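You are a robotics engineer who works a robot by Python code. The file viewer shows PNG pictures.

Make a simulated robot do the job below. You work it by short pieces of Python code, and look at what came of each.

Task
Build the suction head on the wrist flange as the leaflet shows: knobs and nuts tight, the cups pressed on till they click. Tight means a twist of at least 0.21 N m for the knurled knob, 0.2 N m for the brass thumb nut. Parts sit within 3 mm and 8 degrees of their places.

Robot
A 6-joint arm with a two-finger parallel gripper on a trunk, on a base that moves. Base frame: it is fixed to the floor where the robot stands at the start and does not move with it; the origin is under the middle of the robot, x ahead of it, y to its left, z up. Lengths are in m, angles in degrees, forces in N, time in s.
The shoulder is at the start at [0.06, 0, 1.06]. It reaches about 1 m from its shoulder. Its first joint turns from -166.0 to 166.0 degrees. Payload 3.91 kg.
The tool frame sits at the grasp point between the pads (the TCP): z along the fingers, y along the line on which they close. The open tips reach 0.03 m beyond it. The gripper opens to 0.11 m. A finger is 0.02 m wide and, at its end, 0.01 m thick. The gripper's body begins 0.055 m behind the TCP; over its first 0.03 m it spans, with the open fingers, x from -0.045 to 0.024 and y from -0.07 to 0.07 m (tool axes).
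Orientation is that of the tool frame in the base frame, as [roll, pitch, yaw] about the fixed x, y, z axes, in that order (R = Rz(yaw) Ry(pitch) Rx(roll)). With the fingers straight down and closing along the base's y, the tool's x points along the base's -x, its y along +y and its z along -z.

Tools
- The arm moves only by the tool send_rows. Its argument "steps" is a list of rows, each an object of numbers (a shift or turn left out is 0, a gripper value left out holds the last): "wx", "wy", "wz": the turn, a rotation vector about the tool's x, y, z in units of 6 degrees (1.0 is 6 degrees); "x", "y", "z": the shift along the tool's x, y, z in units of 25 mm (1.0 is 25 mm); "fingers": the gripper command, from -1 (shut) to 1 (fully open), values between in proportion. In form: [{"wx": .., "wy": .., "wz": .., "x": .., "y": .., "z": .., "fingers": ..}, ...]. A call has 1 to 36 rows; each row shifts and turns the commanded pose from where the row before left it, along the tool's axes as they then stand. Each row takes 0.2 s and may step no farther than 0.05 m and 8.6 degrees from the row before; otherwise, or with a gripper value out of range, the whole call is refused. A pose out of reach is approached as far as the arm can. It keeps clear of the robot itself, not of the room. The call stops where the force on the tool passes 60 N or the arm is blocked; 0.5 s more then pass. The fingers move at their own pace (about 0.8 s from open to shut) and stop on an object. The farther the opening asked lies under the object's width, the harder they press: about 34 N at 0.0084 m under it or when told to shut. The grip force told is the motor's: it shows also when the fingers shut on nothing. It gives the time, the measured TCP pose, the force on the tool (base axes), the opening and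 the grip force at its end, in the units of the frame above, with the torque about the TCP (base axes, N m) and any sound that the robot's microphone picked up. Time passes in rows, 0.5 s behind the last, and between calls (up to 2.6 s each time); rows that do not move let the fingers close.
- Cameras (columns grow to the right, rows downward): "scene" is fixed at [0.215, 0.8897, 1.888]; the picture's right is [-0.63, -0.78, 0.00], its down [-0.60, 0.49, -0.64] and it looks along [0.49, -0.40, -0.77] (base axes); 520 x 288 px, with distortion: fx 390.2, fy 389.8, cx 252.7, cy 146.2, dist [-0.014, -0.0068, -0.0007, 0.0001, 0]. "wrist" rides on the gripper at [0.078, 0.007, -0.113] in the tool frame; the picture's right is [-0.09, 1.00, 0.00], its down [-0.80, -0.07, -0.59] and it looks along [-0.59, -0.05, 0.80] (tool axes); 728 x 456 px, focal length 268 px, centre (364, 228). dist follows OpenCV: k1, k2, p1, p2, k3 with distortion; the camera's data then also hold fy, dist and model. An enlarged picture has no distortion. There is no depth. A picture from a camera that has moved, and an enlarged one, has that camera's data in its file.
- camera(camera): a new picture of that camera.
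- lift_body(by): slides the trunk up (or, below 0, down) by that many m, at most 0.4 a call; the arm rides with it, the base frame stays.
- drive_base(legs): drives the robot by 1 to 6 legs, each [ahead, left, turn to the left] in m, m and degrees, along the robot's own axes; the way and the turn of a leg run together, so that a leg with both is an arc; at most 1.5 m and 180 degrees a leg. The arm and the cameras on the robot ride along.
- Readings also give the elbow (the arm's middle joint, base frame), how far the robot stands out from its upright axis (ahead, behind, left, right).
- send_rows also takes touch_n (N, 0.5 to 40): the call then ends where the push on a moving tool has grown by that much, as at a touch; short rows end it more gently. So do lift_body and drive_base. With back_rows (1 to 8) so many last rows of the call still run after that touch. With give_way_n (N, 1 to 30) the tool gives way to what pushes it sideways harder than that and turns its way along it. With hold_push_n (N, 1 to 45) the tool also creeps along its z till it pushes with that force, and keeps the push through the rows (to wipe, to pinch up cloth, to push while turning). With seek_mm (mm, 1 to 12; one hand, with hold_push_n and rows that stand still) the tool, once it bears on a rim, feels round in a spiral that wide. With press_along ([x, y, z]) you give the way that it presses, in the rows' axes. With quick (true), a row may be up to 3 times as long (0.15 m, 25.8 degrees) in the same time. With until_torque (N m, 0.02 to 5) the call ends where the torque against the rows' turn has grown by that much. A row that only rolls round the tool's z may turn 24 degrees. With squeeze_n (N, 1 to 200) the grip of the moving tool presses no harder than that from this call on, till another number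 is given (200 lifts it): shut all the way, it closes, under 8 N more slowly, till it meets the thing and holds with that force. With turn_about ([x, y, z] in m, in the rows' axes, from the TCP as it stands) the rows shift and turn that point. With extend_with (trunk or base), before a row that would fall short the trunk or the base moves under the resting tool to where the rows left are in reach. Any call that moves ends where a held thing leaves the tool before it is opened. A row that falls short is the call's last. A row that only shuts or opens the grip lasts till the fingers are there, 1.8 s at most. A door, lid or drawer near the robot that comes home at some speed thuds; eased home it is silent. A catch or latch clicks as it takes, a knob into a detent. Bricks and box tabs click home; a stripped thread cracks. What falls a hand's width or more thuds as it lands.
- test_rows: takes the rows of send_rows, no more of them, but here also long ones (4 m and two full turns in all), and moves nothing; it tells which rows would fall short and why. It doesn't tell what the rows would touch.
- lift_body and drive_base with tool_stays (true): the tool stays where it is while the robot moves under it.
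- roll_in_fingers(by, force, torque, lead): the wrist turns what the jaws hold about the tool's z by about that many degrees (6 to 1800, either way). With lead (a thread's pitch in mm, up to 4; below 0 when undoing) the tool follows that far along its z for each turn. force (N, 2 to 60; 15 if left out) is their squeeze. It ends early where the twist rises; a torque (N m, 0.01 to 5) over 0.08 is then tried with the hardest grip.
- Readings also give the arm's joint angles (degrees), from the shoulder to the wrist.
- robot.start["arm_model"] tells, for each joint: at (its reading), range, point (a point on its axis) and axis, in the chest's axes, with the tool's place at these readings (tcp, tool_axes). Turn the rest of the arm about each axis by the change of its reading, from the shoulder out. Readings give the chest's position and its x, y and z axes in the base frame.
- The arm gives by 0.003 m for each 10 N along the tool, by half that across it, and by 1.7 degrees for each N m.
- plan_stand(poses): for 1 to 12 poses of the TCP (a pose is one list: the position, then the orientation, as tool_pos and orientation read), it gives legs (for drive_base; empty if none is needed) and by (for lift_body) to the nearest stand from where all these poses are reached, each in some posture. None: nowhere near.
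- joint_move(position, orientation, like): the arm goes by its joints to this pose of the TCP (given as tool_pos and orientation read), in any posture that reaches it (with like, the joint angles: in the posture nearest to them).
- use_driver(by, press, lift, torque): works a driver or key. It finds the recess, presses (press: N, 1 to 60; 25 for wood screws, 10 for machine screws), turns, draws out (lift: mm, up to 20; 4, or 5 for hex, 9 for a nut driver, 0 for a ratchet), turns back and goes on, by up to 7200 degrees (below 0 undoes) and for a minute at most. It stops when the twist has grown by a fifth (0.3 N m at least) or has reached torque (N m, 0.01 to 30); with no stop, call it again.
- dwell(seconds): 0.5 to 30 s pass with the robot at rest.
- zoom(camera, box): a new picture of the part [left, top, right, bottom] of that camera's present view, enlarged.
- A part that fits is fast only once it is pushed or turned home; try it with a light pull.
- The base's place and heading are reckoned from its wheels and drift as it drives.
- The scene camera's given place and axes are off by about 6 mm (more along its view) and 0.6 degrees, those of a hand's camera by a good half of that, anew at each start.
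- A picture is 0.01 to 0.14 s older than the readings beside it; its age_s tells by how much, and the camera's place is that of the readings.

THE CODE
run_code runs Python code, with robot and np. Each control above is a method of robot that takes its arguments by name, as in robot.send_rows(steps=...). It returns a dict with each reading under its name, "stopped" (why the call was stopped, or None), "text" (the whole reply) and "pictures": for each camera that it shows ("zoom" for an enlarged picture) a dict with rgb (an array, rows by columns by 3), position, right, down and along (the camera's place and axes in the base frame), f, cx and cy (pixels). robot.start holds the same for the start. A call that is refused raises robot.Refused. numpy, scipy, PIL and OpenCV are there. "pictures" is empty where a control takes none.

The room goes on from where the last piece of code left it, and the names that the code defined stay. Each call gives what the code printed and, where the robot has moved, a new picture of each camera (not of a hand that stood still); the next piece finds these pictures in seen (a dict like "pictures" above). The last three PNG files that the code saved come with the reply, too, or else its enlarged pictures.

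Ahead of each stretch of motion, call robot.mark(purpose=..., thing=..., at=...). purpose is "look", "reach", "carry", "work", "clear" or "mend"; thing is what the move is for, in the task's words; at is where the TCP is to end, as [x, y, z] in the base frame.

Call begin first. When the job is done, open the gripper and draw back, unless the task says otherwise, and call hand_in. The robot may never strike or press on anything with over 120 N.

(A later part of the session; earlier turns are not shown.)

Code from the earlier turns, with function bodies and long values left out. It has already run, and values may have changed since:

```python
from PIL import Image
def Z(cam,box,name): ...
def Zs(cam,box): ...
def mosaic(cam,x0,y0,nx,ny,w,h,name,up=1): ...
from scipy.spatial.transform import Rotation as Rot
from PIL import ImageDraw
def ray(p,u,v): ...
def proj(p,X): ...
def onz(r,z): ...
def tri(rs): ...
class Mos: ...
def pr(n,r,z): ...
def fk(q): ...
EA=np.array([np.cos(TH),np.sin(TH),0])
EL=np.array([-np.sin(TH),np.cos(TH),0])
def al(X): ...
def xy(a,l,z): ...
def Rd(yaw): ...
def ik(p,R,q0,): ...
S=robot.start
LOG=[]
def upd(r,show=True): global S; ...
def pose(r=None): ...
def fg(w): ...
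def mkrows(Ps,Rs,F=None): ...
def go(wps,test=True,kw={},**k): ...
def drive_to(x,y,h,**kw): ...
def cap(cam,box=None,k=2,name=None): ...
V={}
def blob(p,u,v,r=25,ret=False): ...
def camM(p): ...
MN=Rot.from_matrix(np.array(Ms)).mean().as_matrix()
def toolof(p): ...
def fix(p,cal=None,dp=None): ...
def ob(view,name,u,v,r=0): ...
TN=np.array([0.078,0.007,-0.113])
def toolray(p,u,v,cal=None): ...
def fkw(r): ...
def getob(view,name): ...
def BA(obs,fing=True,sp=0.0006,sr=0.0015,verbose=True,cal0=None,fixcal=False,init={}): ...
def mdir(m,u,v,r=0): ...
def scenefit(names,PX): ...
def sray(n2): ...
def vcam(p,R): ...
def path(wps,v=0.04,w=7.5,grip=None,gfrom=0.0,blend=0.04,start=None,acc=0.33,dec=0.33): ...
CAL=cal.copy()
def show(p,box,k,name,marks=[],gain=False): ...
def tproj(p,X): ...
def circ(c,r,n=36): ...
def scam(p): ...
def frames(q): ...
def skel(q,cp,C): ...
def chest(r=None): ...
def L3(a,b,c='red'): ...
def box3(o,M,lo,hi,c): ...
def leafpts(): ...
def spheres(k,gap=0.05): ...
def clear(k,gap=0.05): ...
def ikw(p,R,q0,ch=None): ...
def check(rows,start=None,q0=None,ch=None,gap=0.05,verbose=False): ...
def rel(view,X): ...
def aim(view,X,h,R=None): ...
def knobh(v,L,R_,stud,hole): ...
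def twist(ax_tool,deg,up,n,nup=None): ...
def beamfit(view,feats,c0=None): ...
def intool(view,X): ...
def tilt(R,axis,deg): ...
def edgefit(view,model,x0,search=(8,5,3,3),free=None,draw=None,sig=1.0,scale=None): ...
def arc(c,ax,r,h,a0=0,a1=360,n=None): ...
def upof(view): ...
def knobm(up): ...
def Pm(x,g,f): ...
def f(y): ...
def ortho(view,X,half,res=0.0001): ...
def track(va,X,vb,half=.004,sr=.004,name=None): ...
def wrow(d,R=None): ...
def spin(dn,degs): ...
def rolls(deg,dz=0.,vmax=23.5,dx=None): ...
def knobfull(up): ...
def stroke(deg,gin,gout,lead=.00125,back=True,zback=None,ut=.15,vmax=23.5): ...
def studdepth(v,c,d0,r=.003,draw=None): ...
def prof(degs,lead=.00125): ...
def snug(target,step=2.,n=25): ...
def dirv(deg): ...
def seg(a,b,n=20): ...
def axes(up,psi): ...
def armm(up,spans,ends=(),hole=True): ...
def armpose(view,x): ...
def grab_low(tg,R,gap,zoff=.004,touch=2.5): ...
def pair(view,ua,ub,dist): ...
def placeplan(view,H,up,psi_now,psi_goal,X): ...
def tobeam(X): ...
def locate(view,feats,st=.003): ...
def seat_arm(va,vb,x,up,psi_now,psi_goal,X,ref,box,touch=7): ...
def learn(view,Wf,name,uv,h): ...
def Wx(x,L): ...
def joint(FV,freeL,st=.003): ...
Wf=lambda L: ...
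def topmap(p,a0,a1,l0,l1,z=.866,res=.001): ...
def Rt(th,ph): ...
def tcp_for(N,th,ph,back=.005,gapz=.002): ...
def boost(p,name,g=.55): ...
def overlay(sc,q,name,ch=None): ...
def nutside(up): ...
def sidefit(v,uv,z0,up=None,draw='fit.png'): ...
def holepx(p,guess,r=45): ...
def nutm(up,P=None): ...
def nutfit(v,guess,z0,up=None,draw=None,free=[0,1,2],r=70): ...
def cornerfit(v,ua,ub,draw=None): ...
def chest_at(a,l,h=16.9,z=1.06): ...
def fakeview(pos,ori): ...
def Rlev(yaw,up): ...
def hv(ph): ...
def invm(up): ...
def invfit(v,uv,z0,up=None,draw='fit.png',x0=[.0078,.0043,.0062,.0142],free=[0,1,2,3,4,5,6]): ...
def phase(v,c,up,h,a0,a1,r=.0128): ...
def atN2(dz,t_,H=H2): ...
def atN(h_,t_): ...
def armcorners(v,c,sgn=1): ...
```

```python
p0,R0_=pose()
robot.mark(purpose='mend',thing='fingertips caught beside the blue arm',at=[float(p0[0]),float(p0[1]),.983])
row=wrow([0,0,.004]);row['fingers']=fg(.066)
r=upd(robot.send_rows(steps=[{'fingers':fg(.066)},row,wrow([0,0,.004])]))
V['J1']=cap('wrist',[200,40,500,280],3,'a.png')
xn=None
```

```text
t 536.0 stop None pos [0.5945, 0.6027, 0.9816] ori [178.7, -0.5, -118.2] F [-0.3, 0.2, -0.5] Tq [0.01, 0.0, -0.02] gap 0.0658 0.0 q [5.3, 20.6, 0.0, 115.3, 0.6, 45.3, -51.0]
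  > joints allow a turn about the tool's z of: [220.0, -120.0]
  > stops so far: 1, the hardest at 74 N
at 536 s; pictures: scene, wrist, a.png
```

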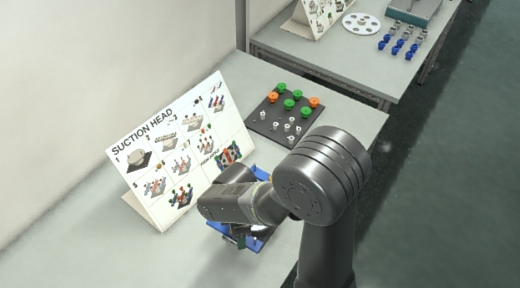

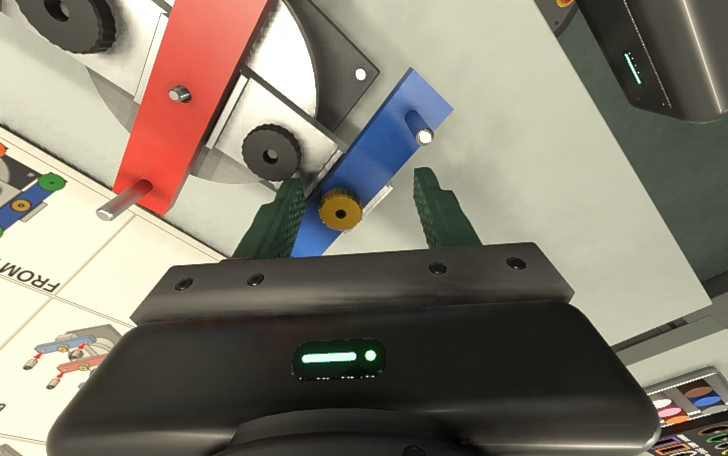

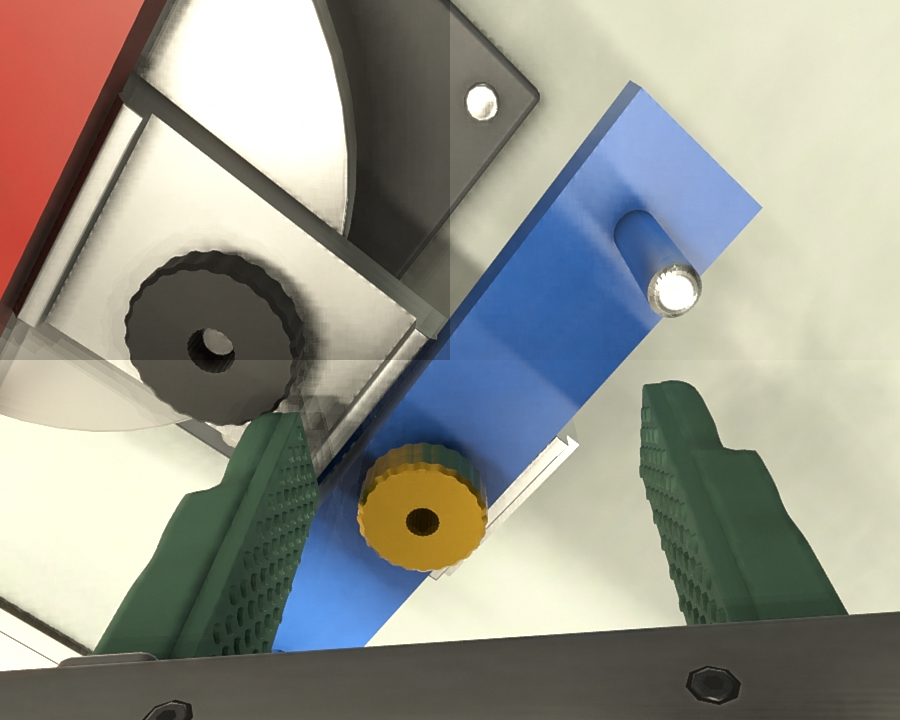

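```python
wj=fix(V['J1'])
def ang(p,ua,ub,z):
    d=onz(ray(p,*ub),z)-onz(ray(p,*ua),z);return round(float(np.degrees(np.arctan2(d[1],d[0]))),2)
zt=.943
print('blue edge',ang(wj,(762,208),(365,645),zt),'red edge',ang(wj,(174,0),(0,325),zt-.012),'beam edge',ang(wj,(150,114),(417,318),zt-.012))
V['J2']=cap('wrist',[220,110,330,200],6);V['J3']=cap('wrist',[290,175,410,250],6)
xn=nutfit('J3',(307,235),.02,draw='fit.png')
def knobphase(v,uv,ztop,a0,a1):
    up=upof(v);c0=intool(v,onz(ray(fix(V[v]),*uv),ztop))
    x=edgefit(v,lambda x:[arc(x[:3],up,.0044,0,110,250),arc(x[:3],up,x[3],-.001,a0,a1)],[*c0,.016],search=(8,5,3),free=[0,1,3],draw='k_'+v+'.png')
    phase(v,x[:3],up,-.001,a0,a1,r=x[3]);tR=toolof(V[v])[1];print('tool x at',np.degrees(np.arctan2(tR[1,0],tR[0,0])))
knobphase('J1',(211,350),zt+.003,190,300)
knobphase('F2w',(528,15),.9441+.003,110,250)
```

```text
blue edge 18.79 red edge 15.47 beam edge 107.59
fit [-0.0112 -0.0113  0.0201  0.      0.      0.0033  0.012   0.0128  0.0012  0.0093] sd [0.0001 0.     0.0001] n 190 / 212 med 0.53
nut top in tool [-0.0112 -0.0113  0.0201] world [0.7611 0.4036 0.9612]
fit [ 0.0219 -0.0487  0.0348  0.0161] sd [0. 0. 0.] n 64 / 64 med 0.37
J1 best N 24 amp mm 0.22 peak at -3.5 | N24 0.22 -3.5
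tool x at -118.21487663840922
fit [ 0.0505 -0.0013  0.0362  0.0159] sd [0. 0. 0.] n 70 / 72 med 0.46
F2w best N 24 amp mm 0.14 peak at -3.7 | N24 0.14 -3.7
tool x at -73.19060269806567
at 536 s; pictures: fit.png, k_J1.png, k_F2w.png
```

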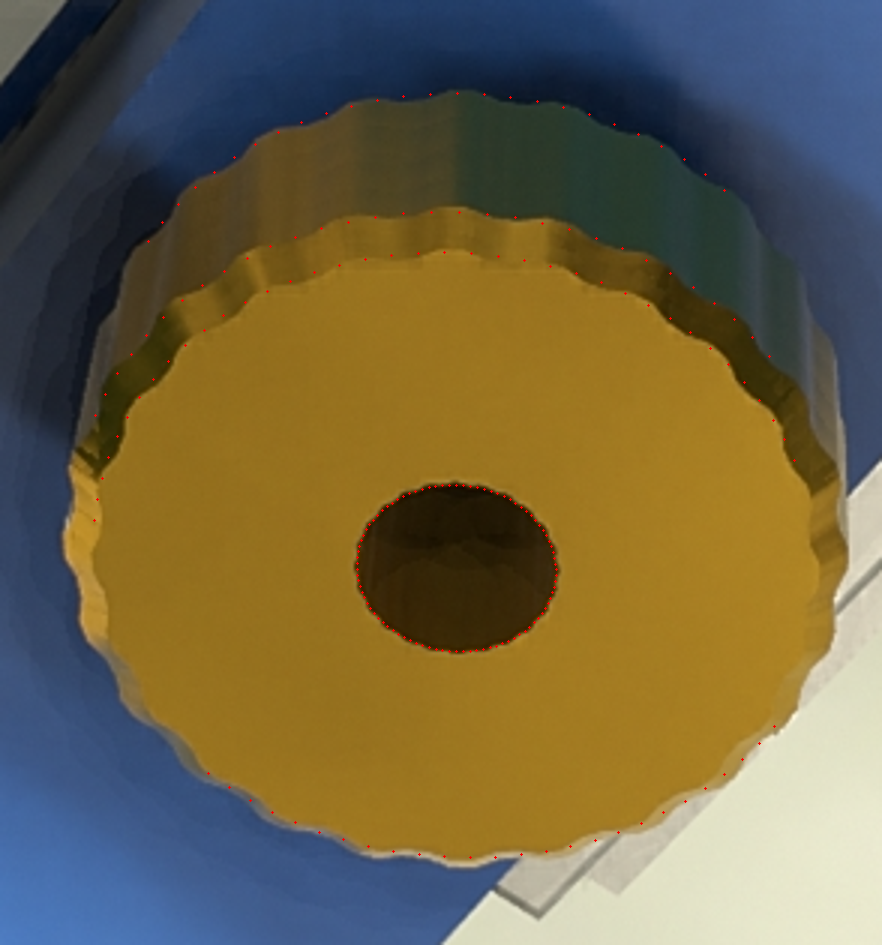

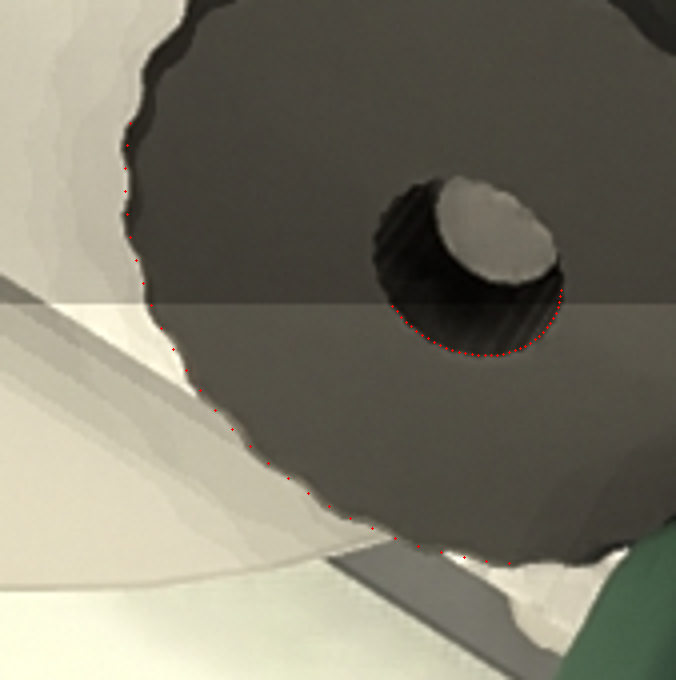

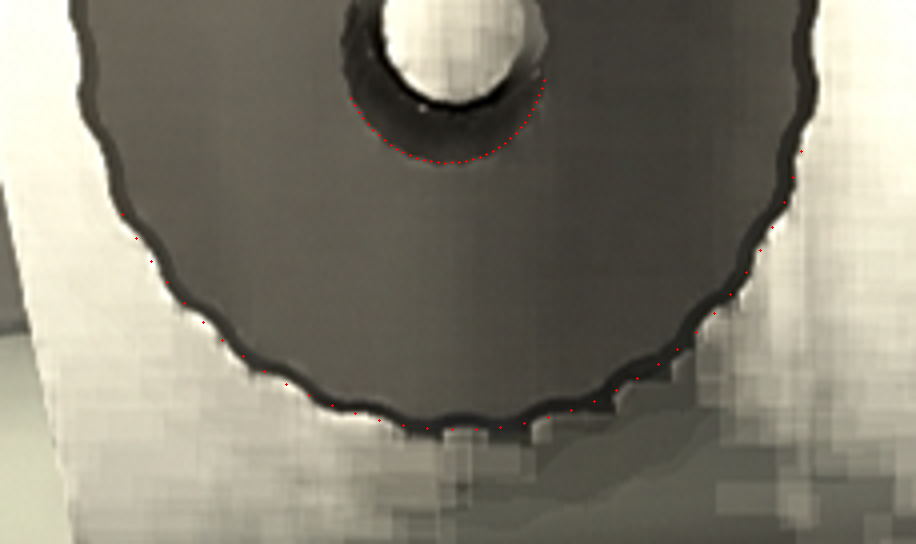

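```python
tp,tR=toolof(V['J3']);Nt=rel('J3',tp+tR@xn[:3])
p0,R0_=pose()
robot.mark(purpose='work',thing='brass thumb nut on the left stud',at=[float(Nt[0]),float(Nt[1]),float(Nt[2]+.0195)])
upd(robot.send_rows(steps=path([(Nt+[0,0,.021],Rd(242))],v=.008,grip=.040,gfrom=.4)),False)
go([(Nt+[0,0,.0198],Rd(295))],grip=.034)
V['K']=cap('wrist',[298,150,418,225],6,'a.png');V['Kw']=cap('wrist',[170,90,550,260],3,'aw.png')
xn=nutfit('K',(358,280),.0195)
```

```text
t 539.9 stop None pos [0.6095, 0.6076, 0.9815] ori [-180.0, -0.2, -64.8] F [0.4, -0.1, 0.1] Tq [-0.01, -0.03, 0.02] gap 0.0342 0.1 q [4.8, 21.4, 0.0, 114.1, -0.2, 44.4, -103.3]
  > joints allow a turn about the tool's z of: [270.0, -70.0]
  > stops so far: 1, the hardest at 74 N
fit [-0.0013 -0.0011  0.0221  0.      0.      0.0033  0.012   0.0128  0.0012  0.0093] sd [0.0001 0.     0.0001] n 189 / 212 med 0.45
nut top in tool [-0.0013 -0.0011  0.0221] world [0.7607 0.404  0.96  ]
at 540 s; pictures: scene, wrist, a.png, aw.png
```

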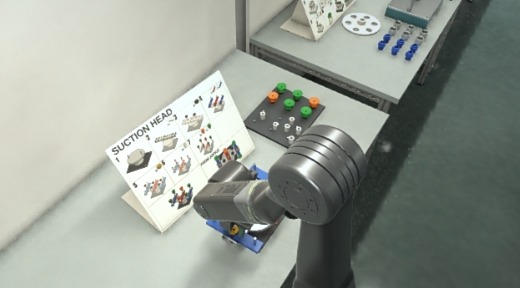

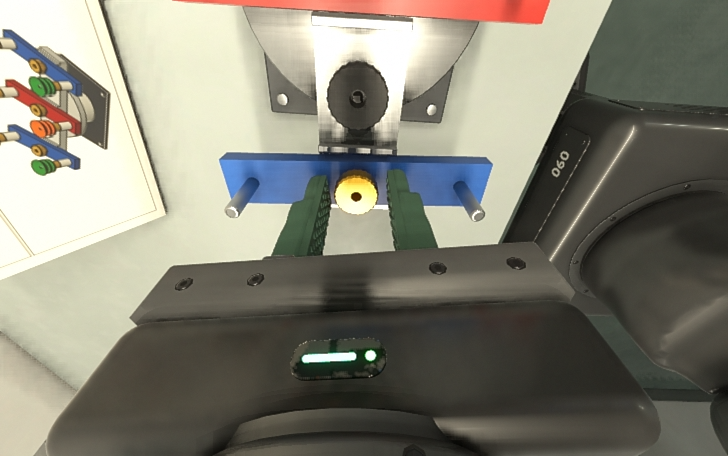

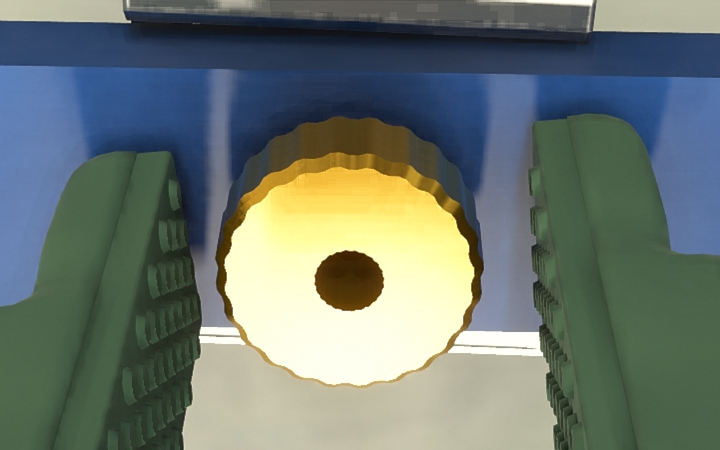

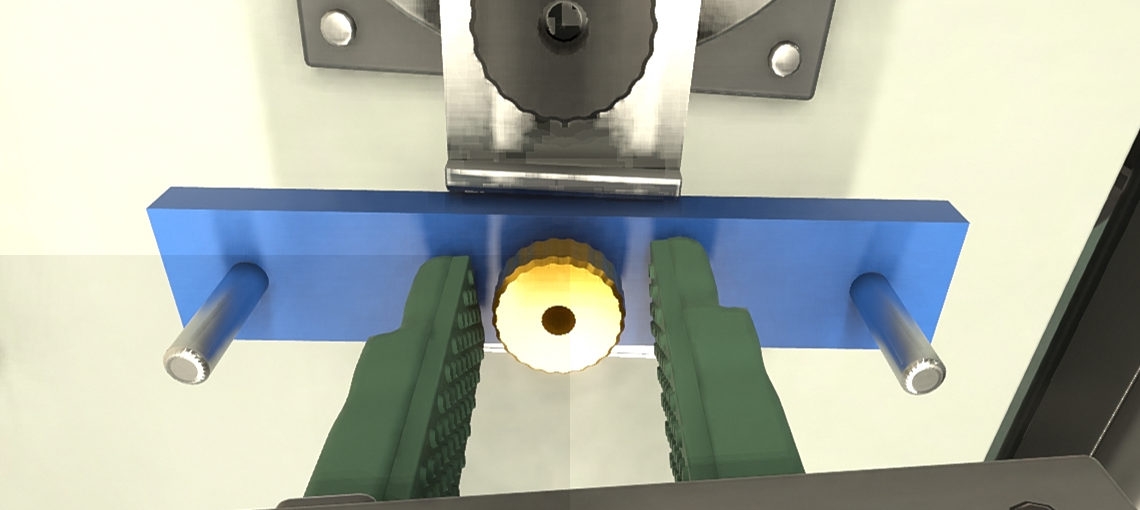

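```python
c_k=cornerfit('Kw',(147,209),(969,223));ak=intool('Kw',c_k);print('arm top',ak,'gap under nut',ak[2]-xn[2]-.015)
dz=min(xn[2]-.0185,ak[2]-.0345)
upd(robot.send_rows(steps=[dict(x=xn[0]*.8/.025,y=xn[1]*.8/.025,z=dz/.025),{'fingers':fg(.0185)}]))
r=upd(robot.send_rows(steps=prof([8,14,16,16,16,16,16,14,12]+[8]*17,.001),until_torque=.14))
```

```text
fit [-0.0018 -0.0012  0.0385 -0.0106] sd [0. 0. 0. 0.] n 70 / 70 med 0.2
arm top [-0.0018 -0.0012  0.0385] gap under nut 0.001380650770957191
t 540.8 stop None pos [0.6104, 0.6069, 0.9777] ori [-179.9, -0.2, -64.9] F [1.7, -0.8, 0.8] Tq [0.01, 0.0, -0.01] gap 0.0253 17.0 q [4.6, 22.0, 0.0, 114.2, -0.3, 43.6, -103.1]
  > joints allow a turn about the tool's z of: [270.0, -70.0]
  > stops so far: 1, the hardest at 74 N
t 546.5 stop stopped in row 23: the torque grew by the amount asked; the commanded pose is now the measured one pos [0.6102, 0.6067, 0.9774] ori [-179.8, 0.0, 70.1] F [-1.3, 0.2, 1.2] Tq [-0.02, 0.01, -0.08] gap 0.0246 22.0 q [4.9, 22.2, 0.0, 113.9, 0.2, 43.9, 121.3]
  > joints allow a turn about the tool's z of: [50.0, -290.0]
  > stops so far: 1, the hardest at 74 N
  > stopped in row 23: the torque grew by the amount asked; the commanded pose is now the measured one
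at 547 s; pictures: scene, wrist
```

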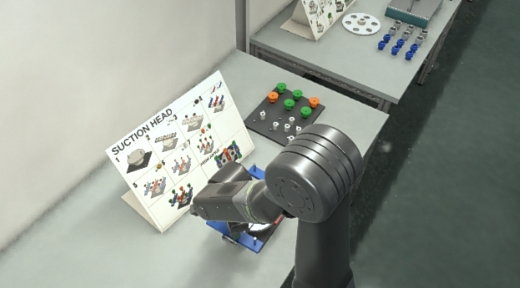

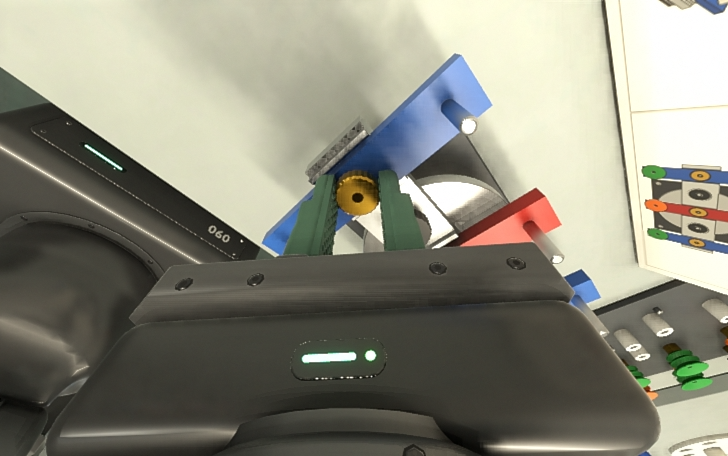

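```python
upd(robot.send_rows(steps=[{'fingers':-1}],squeeze_n=200),False)
snug(.28,3,14)
```

```text
123.7 0.21 [-1.9, -0.5, 0.6] []
126.8 0.2 [-0.5, -1.8, 0.1] []
130.0 0.26 [-1.9, 0.1, -0.4] []
132.7 0.23 [2.6, 0.5, -0.3] []
135.7 0.29 [-0.3, 2.2, -0.6] []
at 550 s; pictures: scene, wrist
```

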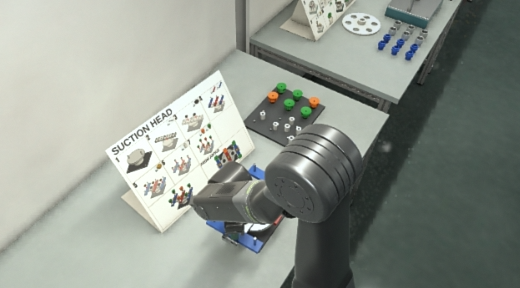

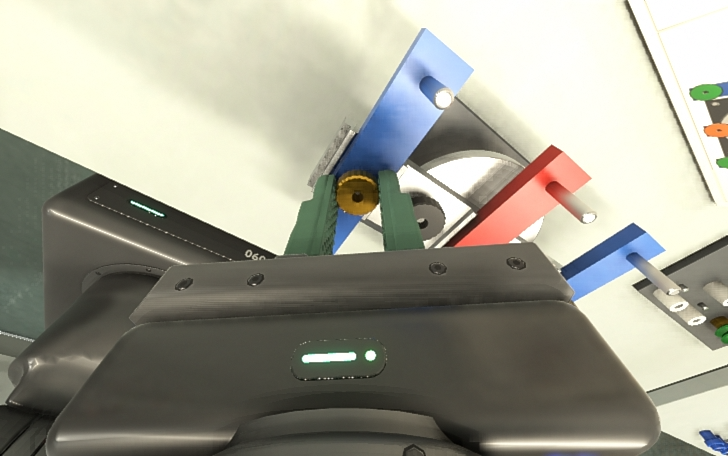

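```python
snug(.28,3,2)
print(S['finger_gap'],S['tool_pos'])
```

```text
138.7 0.35 [-1.5, -0.3, -0.2] []
0.0245 [0.61, 0.6067, 0.9774]
at 550 s; pictures: scene, wrist
```

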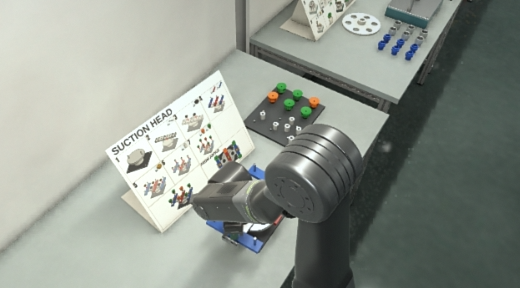

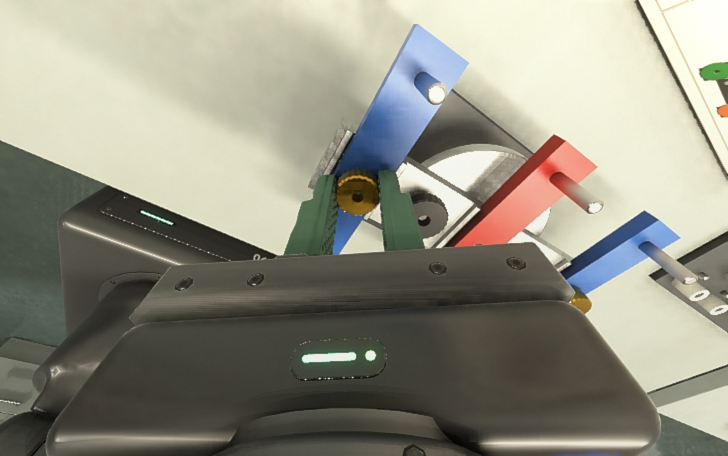

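```python
p0,R0_=pose()
robot.mark(purpose='clear',thing='brass thumb nut on the left stud',at=[float(p0[0]),float(p0[1]),1.05])
upd(robot.send_rows(steps=[{'fingers':fg(.036)}]),False)
go([(p0+[0,0,.035],None),(p0+[0,0,.075],Rd(110))],v=.025,grip=.044,gfrom=.5,blend=.01)
Bt=xy(.02,-.12,0)
robot.mark(purpose='look',thing='lost brass thumb nut, under the benches',at=[float(v) for v in xy(.42,-.22,.88)])
r=drive_to(Bt[0],Bt[1],16.9)
print(al(chest()[0]),al(pose()[0]))
p1,_=pose()
Rl=tilt(Rd(192),EL,-8)
rows=path([(xy(.42,-.22,.88),Rl)]);print(robot.test_rows(steps=rows)['text'])
```

```text
t 553.7 stop None pos [0.6092, 0.607, 1.0517] ori [179.5, 0.1, 110.1] F [0.0, -0.3, 0.3] Tq [0.0, 0.04, 0.01] gap 0.0444 0.0 q [4.7, 12.9, 0.0, 109.3, 0.0, 57.4, 81.7]
  > joints allow a turn about the tool's z of: [90.0, -250.0]
  > stops so far: 1, the hardest at 74 N
t 557.7 stop None pos [0.441, -0.0835, 1.0511] ori [179.6, 0.1, 110.9] F [1.1, -0.3, 0.3] Tq [0.0, -0.01, 0.0] gap 0.0444 0.1 q [4.7, 12.9, 0.0, 109.2, 0.0, 57.4, 81.7]
  > stops so far: 1, the hardest at 74 N
[0.0492, -0.1079, 17.6] [0.0489, -0.1107, 1.0589]
[ 0.0146 -0.1201  1.0589] [ 0.3977 -0.2081  1.0511]
every row is in reach
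at 558 s; pictures: scene, wrist
```

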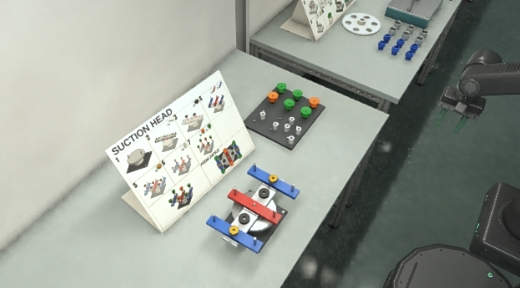

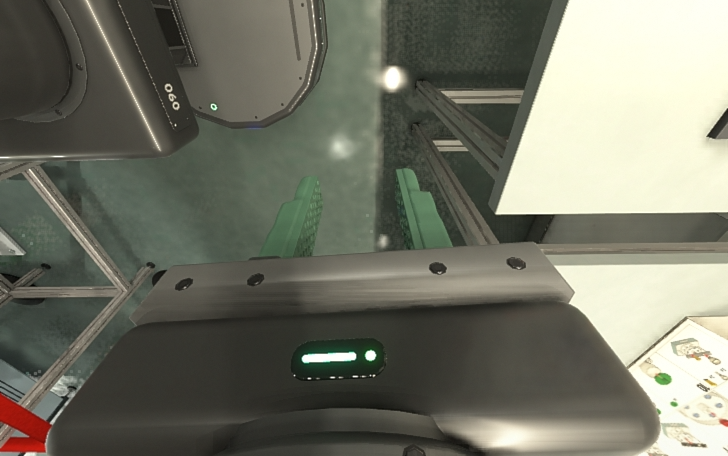

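```python
Rl=tilt(Rd(192),EL,-14)
go([(xy(.43,-.24,.74),Rl)])
V['U']=cap('wrist',[0,0,728,300],2);boost(V['U'],'u.png',.6)
```

```text
would fall short: row 10 (row 10: the arm can't take that pose from this posture; short by 0.018 m and 5.0 degrees; another posture of the arm reaches the last pose; with extend_with the robot looks for a place from which the rows are in reach)
Traceback (most recent call last):
  File "code195", line 2, in <module>
    go([(xy(.43,-.24,.74),Rl)])
    ~~^^^^^^^^^^^^^^^^^^^^^^^^^
  File "code10", line 59, in go
    print(t['text']);raise RuntimeError('short')
                     ^^^^^^^^^^^^^^^^^^^^^^^^^^^
RuntimeError: short
at 558 s; pictures: scene, wrist
```

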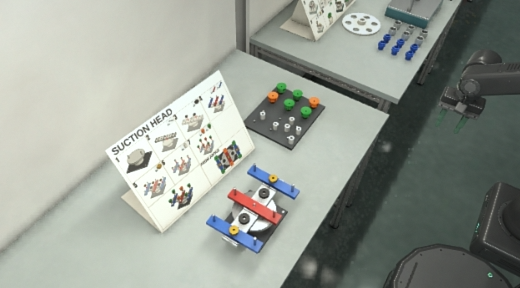

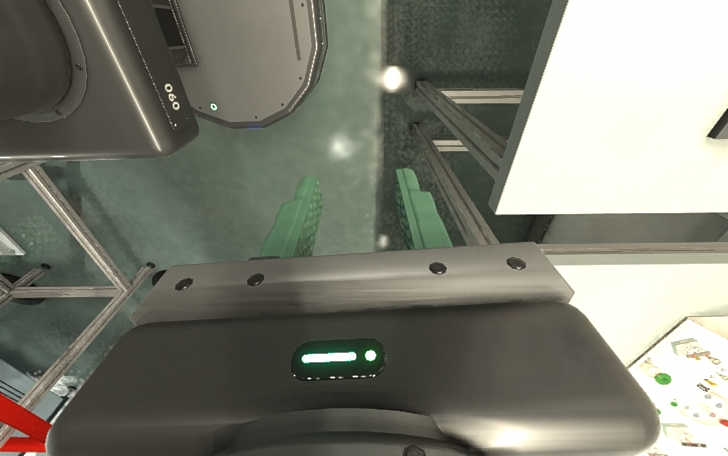

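```python
Rl=tilt(Rd(192),EL,-10)
go([(xy(.44,-.24,.86),Rl)])
V['U']=cap('wrist',[0,0,728,300],2);boost(V['U'],'u.png',.6)
```

```text
t 561.0 stop None pos [0.4918, -0.1026, 0.8594] ori [178.9, 9.9, -168.2] F [0.2, -0.1, -0.2] Tq [0.02, 0.03, -0.02] gap 0.0444 0.0 q [10.2, 41.8, 0.0, 113.9, 7.5, 14.5, -11.9]
  > joints allow a turn about the tool's z of: [180.0, -160.0]
  > stops so far: 1, the hardest at 74 N
at 561 s; pictures: scene, wrist, u.png
```

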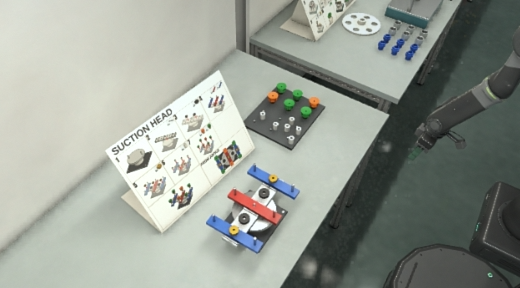

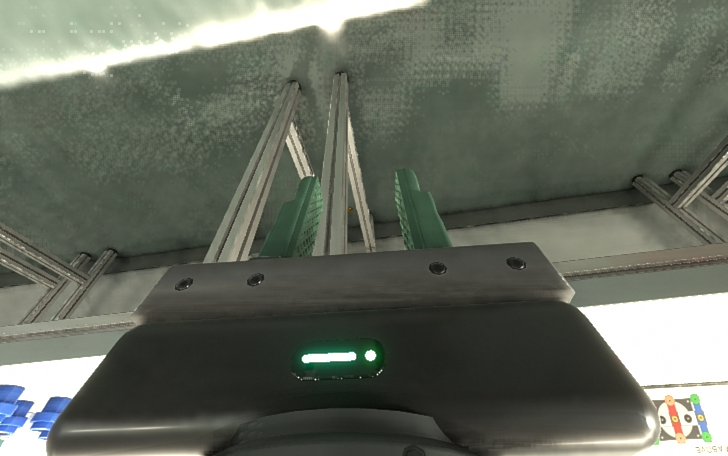

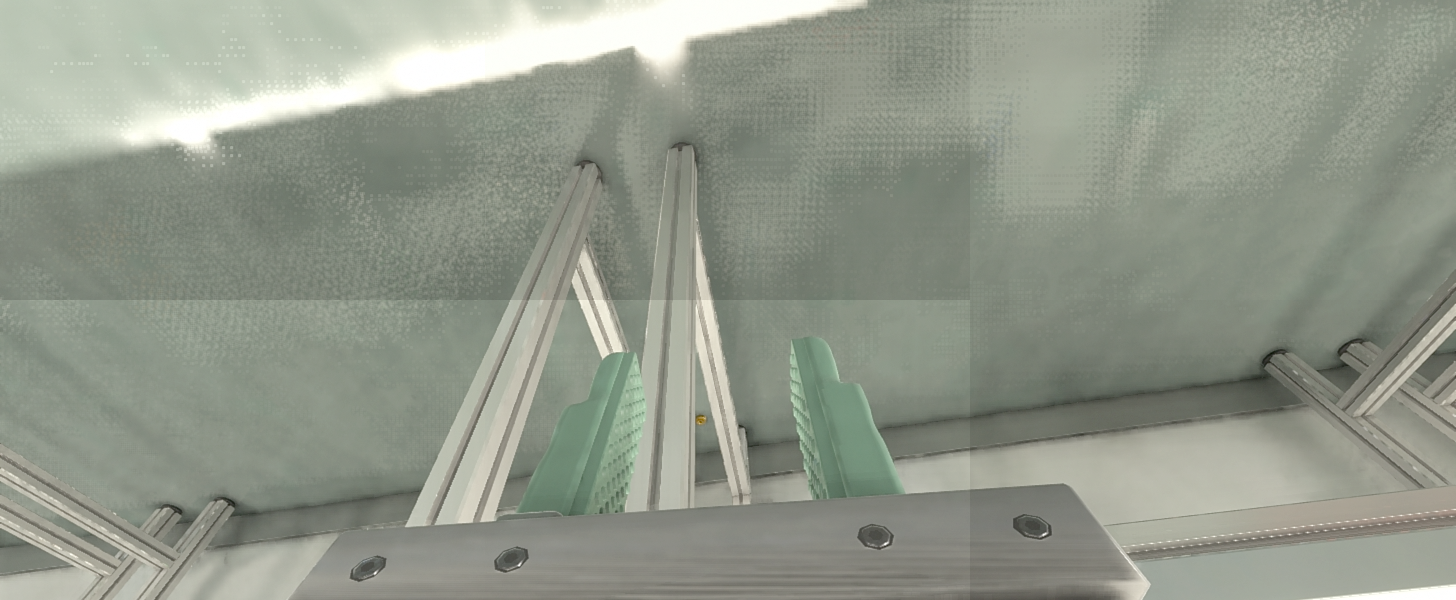

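```python
V['U1']=cap('wrist',[290,170,410,260],6);boost(V['U1'],'u1.png',.6)
V['U2']=cap('wrist',[240,50,420,270],4);boost(V['U2'],'u2.png',.6)
V['U3']=cap('wrist',[560,120,728,280],5);boost(V['U3'],'u3.png',.6)
wu=fix(V['U'])
print('nut',al(onz(ray(wu,701,420),.007)))
for n,uv in dict(ourFR=(683,150),nbFL=(587,170),ourBR=(738,433),ourBL=(1275,360),nbBR=(222,505)).items(): print(n,al(onz(ray(wu,*uv),.005)))
for uv in [(760,447),(1250,378),(300,505)]: print('skirting',al(onz(ray(wu,*uv),0)))
```

```text
nut [ 1.2017 -0.4029  0.007 ]
ourFR [ 0.6215 -0.3113  0.005 ]
nbFL [ 0.6223 -0.4725  0.005 ]
ourBR [ 1.2646 -0.3227  0.005 ]
ourBL [1.2851 0.9123 0.005 ]
nbBR [ 1.2481 -1.7365  0.005 ]
skirting [ 1.3301 -0.2757  0.    ]
skirting [1.3369 0.8884 0.    ]
skirting [ 1.2962 -1.5458  0.    ]
at 561 s; pictures: u1.png, u2.png, u3.png
```

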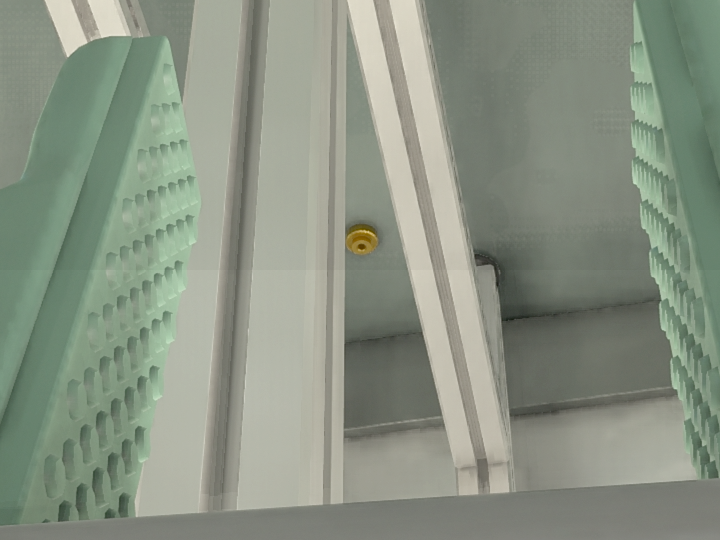

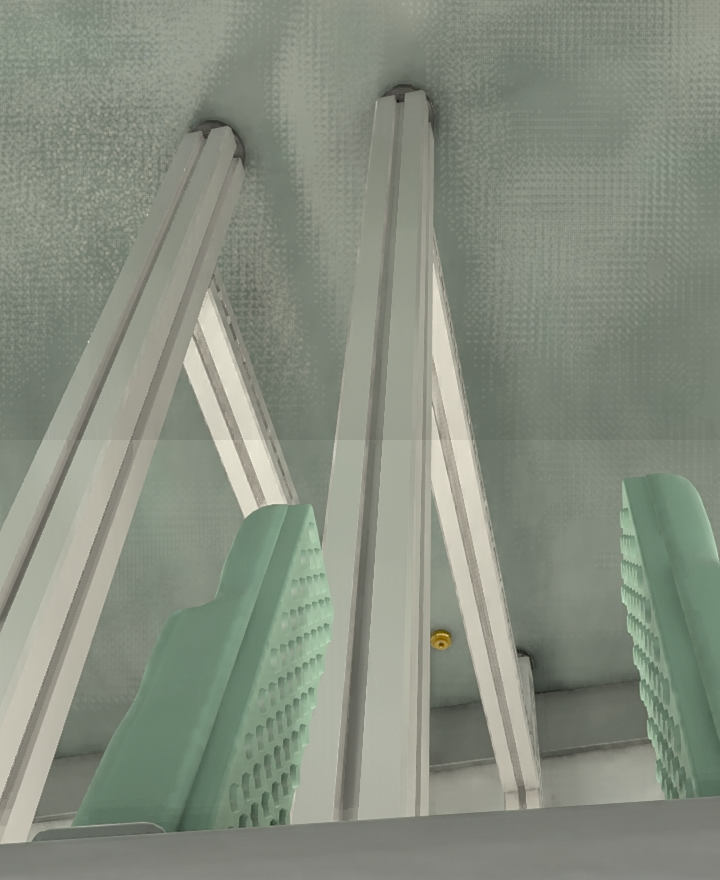

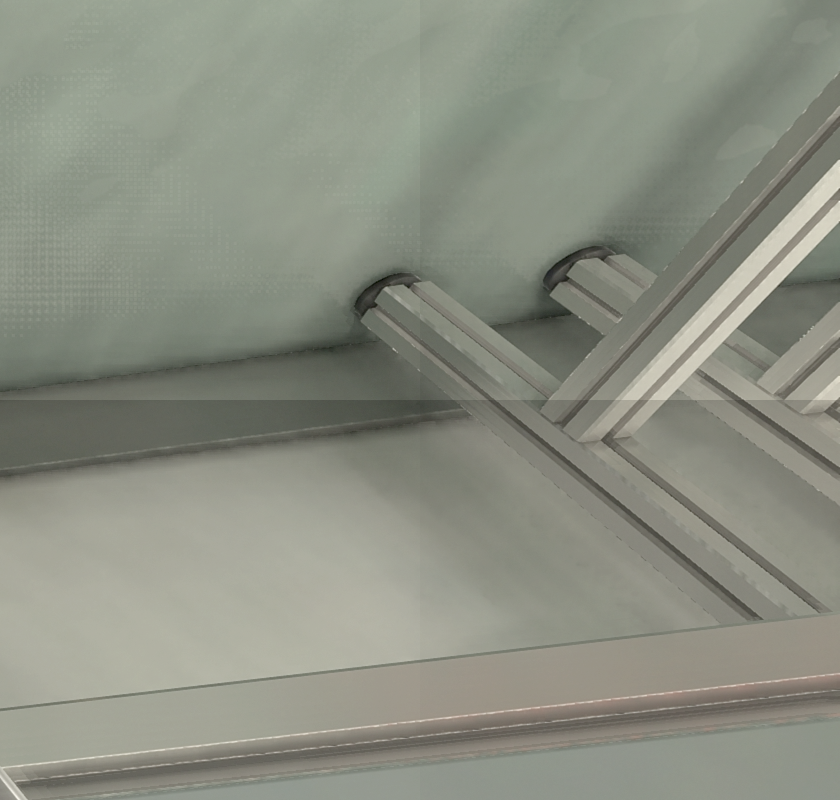

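```python
def on_a(r,a): o,d=r;return o+d*(a-o@EA)/(d@EA)
def on_l(r,l): o,d=r;return o+d*(l-o@EL)/(d@EL)
w1=fix(V['U1']);w2_=fix(V['U2']);w3=fix(V['U3'])
print('nut',al(onz(ray(w1,361,246),.015)))
print('BR leg bottom front',al(onz(ray(w1,486,265),.012)),'foot',al(onz(ray(w1,483,252),0)))
print('FR leg bottom front corners',al(onz(ray(w2_,377,97),.012)),al(onz(ray(w2_,425,92),.012)))
print('nb leg bottom front corners',al(onz(ray(w2_,188,133),.012)),al(onz(ray(w2_,230,126),.012)))
for a_ in (1.235,1.245,1.255):
    print(a_,'rail top at BR leg',al(on_a(ray(w1,455,467),a_)),al(on_a(ray(w1,500,461),a_)))
A_=onz(ray(w3,378,309),.012);print('BL leg near corner',al(A_))
print('left rail bottom/top',al(on_a(ray(w3,560,428),al(A_)[0])),al(on_a(ray(w3,583,442),al(A_)[0])),al(on_a(ray(w3,540,410),al(A_)[0])))
for uv in [(0,708),(800,617)]: print('apron lower edge',[al(on_a(ray(w3,*uv),a_)) for a_ in (.602,.642)])
for uv in [(0,768),(835,675)]: print('apron 2',[al(on_a(ray(w3,*uv),a_)) for a_ in (.602,.642)])
V['U4']=cap('wrist',[520,200,728,400],4);boost(V['U4'],'u4.png',.7)
sa=cap('scene',[360,30,520,288],4,'s.png')
```

```text
nut [ 1.2006 -0.4043  0.015 ]
BR leg bottom front [ 1.2442 -0.31    0.012 ] foot [ 1.2407 -0.3113  0.    ]
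FR leg bottom front corners [ 0.6132 -0.3328  0.012 ] [ 0.6165 -0.2945  0.012 ]
nb leg bottom front corners [ 0.6115 -0.4894  0.012 ] [ 0.6126 -0.4544  0.012 ]
1.235 rail top at BR leg [ 1.235  -0.3428  0.2251] [ 1.235  -0.3101  0.2252]
1.245 rail top at BR leg [ 1.245  -0.3441  0.2168] [ 1.245  -0.3111  0.217 ]
1.255 rail top at BR leg [ 1.255  -0.3454  0.2086] [ 1.255  -0.312   0.2088]
BL leg near corner [1.2878 0.901  0.012 ]
left rail bottom/top [1.2878 0.9254 0.1796] [1.2878 0.9289 0.1975] [1.2878 0.9269 0.1575]
apron lower edge [array([ 0.602 , -0.0584,  0.8   ]), array([ 0.642 , -0.0323,  0.7753])]
apron lower edge [array([0.602 , 0.0882, 0.8016]), array([0.642 , 0.1372, 0.7772])]
apron 2 [array([ 0.602 , -0.0654,  0.8136]), array([ 0.642 , -0.0404,  0.7911])]
apron 2 [array([0.602 , 0.0828, 0.8149]), array([0.642 , 0.1309, 0.7926])]
at 561 s; pictures: u4.png, s.png
```

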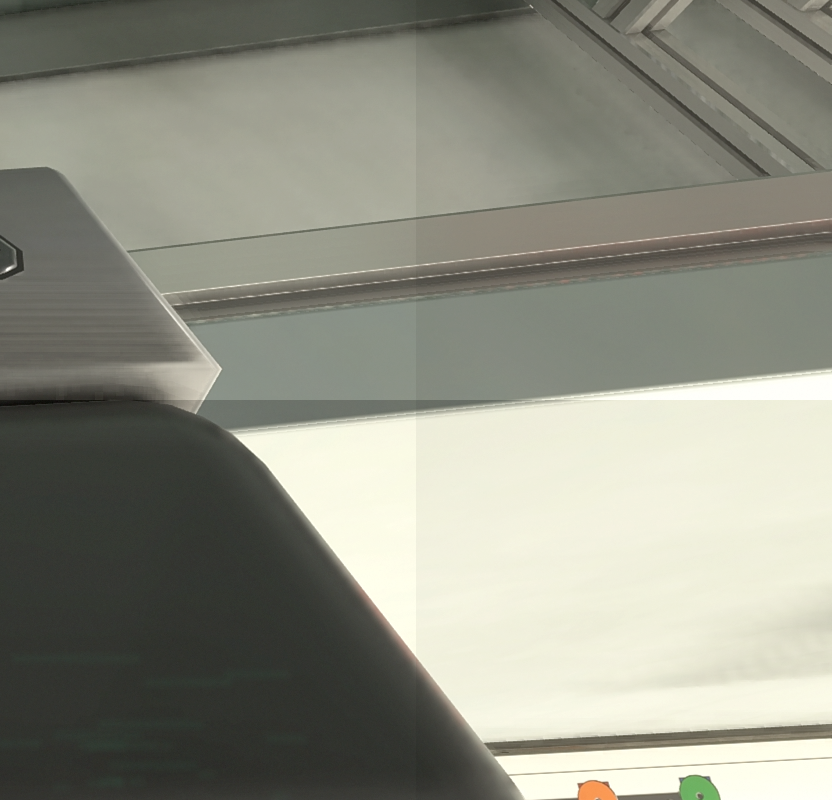

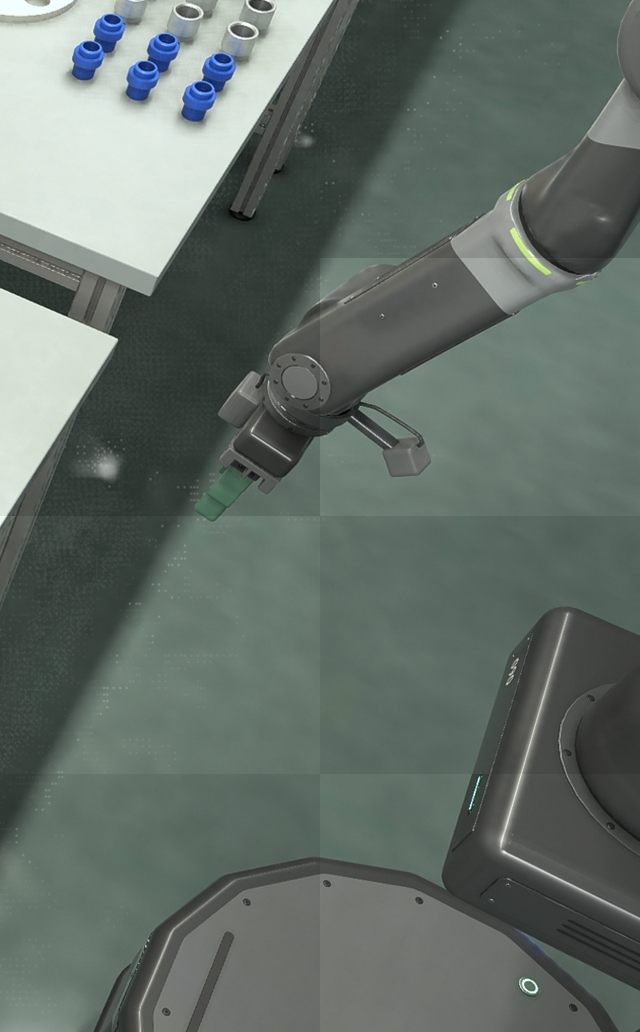

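```python
def mkboxes(da=0,dl=0):
    B_={'top':(.592,1.33,-.345,.95,.79,.86),'nbtop':(.592,1.33,-1.75,-.44,.79,.86),
    'FR':(.612,.656,-.335,-.292,0,.79),'BR':(1.243,1.286,-.346,-.304,0,.79),'rail':(.63,1.26,-.346,-.298,.178,.222),
    'nbF':(.61,.655,-.495,-.452,0,.79),'nbB':(1.24,1.286,-.506,-.463,0,.79),'nbrail':(.63,1.26,-.506,-.458,.178,.222),
    'FL':(.62,.67,.89,.935,0,.79),'wall':(1.325,1.5,-2,2,0,2)}
    return {k:(np.array([v[0]+da,v[2]+dl,v[4]]),np.array([v[1]+da,v[3]+dl,v[5]])) for k,v in B_.items()}
BOX=mkboxes()
def clear2(k,gap=.04):
    sp=spheres(k,gap);C=np.array([al(s[0]) for s in sp]);r=np.array([s[1] for s in sp]);out=[]
    for n,(lo,hi) in BOX.items():
        d=np.linalg.norm(np.maximum(0,np.maximum(lo-C,C-hi)),axis=1)-r;out.append((round(float(d.min()),3),n+':'+sp[int(d.argmin())][2]))
    d=np.where([s[2]!='finger' for s in sp],C[:,2]-r,1);out.append((round(float(d.min()),3),'floor:'+sp[int(d.argmin())][2]))
    return sorted(out)
def fpose(N,th,ph,H):
    "pose with the nut's head centre N at H in the tool"
    R=Rt(th,ph);return np.asarray(N)-R@np.array(H),R
NF=xy(1.2006,-.4043,.005)
for ab,lb in ((.52,.04),(.58,.04)):
  ch=chest_at(ab,lb,z=.585)
  for th in (-48,-51,-54):
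    for pp in (-50,-60,-70):
        G,R_=fpose(NF,th,pp+180,[.0068,0,.0268]);q,e=ikw(G,R_,[20,105,0,40,-80,40,60],ch)
        print(ab,th,pp,'e%.3f'%e,q.round(0),clear2(skel(q,*ch))[:3])
```

```text
0.52 -48 -50 e0.000 [  37.  111.    0.   36. -146.   18.  156.] [(-0.03, 'rail:fore'), (0.019, 'floor:cam'), (0.031, 'BR:body')]
0.52 -48 -60 e0.000 [  32.  113.    0.   35. -120.   24.  141.] [(-0.007, 'rail:wrist'), (0.018, 'BR:body'), (0.019, 'floor:cam')]
0.52 -48 -70 e0.000 [ 28. 115.   0.  29. -96.  30. 129.] [(0.001, 'rail:wrist'), (0.005, 'BR:body'), (0.019, 'floor:cam')]
0.52 -51 -50 e0.000 [  37.  112.    0.   36. -150.   21.  160.] [(-0.024, 'rail:fore'), (0.01, 'floor:cam'), (0.033, 'BR:finger')]
0.52 -51 -60 e0.000 [  32.  113.    0.   35. -125.   26.  146.] [(0.003, 'rail:wrist'), (0.01, 'floor:cam'), (0.02, 'BR:body')]
0.52 -51 -70 e0.000 [  28.  116.    0.   29. -102.   32.  134.] [(0.006, 'BR:body'), (0.01, 'floor:cam'), (0.012, 'rail:wrist')]
0.52 -54 -50 e0.000 [  37.  113.    0.   36. -153.   24.  163.] [(-0.021, 'rail:fore'), (0.001, 'floor:cam'), (0.033, 'BR:finger')]
0.52 -54 -60 e0.000 [  32.  114.    0.   34. -129.   29.  150.] [(0.001, 'floor:cam'), (0.014, 'rail:wrist'), (0.022, 'BR:body')]
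0.52 -54 -70 e0.000 [  28.  117.    0.   29. -106.   35.  138.] [(0.001, 'floor:cam'), (0.008, 'BR:body'), (0.022, 'rail:wrist')]
0.58 -48 -50 e0.000 [  41.  107.    0.   48. -164.   23.  171.] [(-0.039, 'rail:fore'), (0.019, 'floor:cam'), (0.031, 'BR:body')]
0.58 -48 -60 e0.000 [  37.  108.    0.   48. -141.   27.  160.] [(-0.01, 'rail:fore'), (0.018, 'BR:body'), (0.019, 'floor:cam')]
0.58 -48 -70 e0.000 [  33.  109.    0.   46. -120.   31.  151.] [(0.001, 'rail:wrist'), (0.005, 'BR:body'), (0.019, 'floor:cam')]
0.58 -51 -50 e0.001 [  41.  108.    0.   48. -164.   27.  171.] [(-0.037, 'rail:fore'), (0.01, 'floor:cam'), (0.032, 'BR:body')]
0.58 -51 -60 e0.000 [  37.  109.    0.   48. -144.   31.  163.] [(-0.005, 'rail:fore'), (0.01, 'floor:cam'), (0.02, 'BR:body')]
0.58 -51 -70 e0.000 [  33.  110.    0.   45. -123.   34.  154.] [(0.006, 'BR:body'), (0.01, 'floor:cam'), (0.012, 'rail:wrist')]
0.58 -54 -50 e0.003 [  41.  109.    0.   47. -164.   31.  172.] [(-0.028, 'rail:fore'), (0.001, 'floor:cam'), (0.032, 'BR:finger')]
0.58 -54 -60 e0.000 [  37.  110.    0.   47. -146.   34.  164.] [(0.001, 'floor:cam'), (0.002, 'rail:fore'), (0.022, 'BR:body')]
0.58 -54 -70 e0.000 [  32.  111.    0.   45. -125.   37.  156.] [(0.001, 'floor:cam'), (0.008, 'BR:body'), (0.022, 'rail:wrist')]
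at 561 s; pictures: none, as the robot has not moved
```

```python
sa=cap('scene',[400,100,480,172],6);sc=scam(sa)
im=Image.fromarray(sa['rgb']).resize((960,864),Image.BICUBIC);d=ImageDraw.Draw(im)
k=skel(np.array(S['joint angles'],float),*chest());R_=k['R'];t=lambda *v:k['tcp']+R_@np.array(v)
def P2(X): return tuple((proj(sc,X)+.5)*2)
for X,c in [(t(0,0,0),'yellow'),(t(0,0,.03),'yellow'),(t(*(TN+CAL[:3])),'cyan'),(k['W'],'red'),(k['Fw'],'red')]:
    u,v=P2(X);d.ellipse([u-3,v-3,u+3,v+3],fill=c)
Mc=Rot.from_rotvec(CAL[3:]).as_matrix()@MN
cc=TN+CAL[:3]
cor=[t(*(cc+Mc@np.array([sx*.015,sy*.015,sz]))) for sx in (-1,1) for sy in (-1,1) for sz in (0,-.03)]
for i in range(8):
    for j in range(i):
        if bin(i^j).count('1')==1: d.line([P2(cor[i]),P2(cor[j])],fill='cyan')
for z in (-.135,-.16,-.2):
    d.line([P2(t(.036*np.cos(a),.036*np.sin(a),z)) for a in np.linspace(0,6.29,40)],fill='red')
cor=[t(sx,sy*.053,sz) for sx in (-.024,.024) for sy in (-1,1) for sz in (-.055,-.12)]
for i in range(8):
    for j in range(i):
        if bin(i^j).count('1')==1: d.line([P2(cor[i]),P2(cor[j])],fill='yellow')
im.save('ov.png');Image.fromarray(sa['rgb']).resize((960,864),Image.BICUBIC).save('ov0.png')
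print(al(k['tcp']),al(pose()[0]),R_.T@(k['W']-k['tcp']),R_.T@(k['Fw']-k['tcp']))
```

```text
[ 0.4387 -0.2406  0.8588] [ 0.4407 -0.2411  0.8594] [-0.     0.    -0.205] [-0.0135  0.0637 -0.205 ]
at 561 s; pictures: ov.png, ov0.png
```

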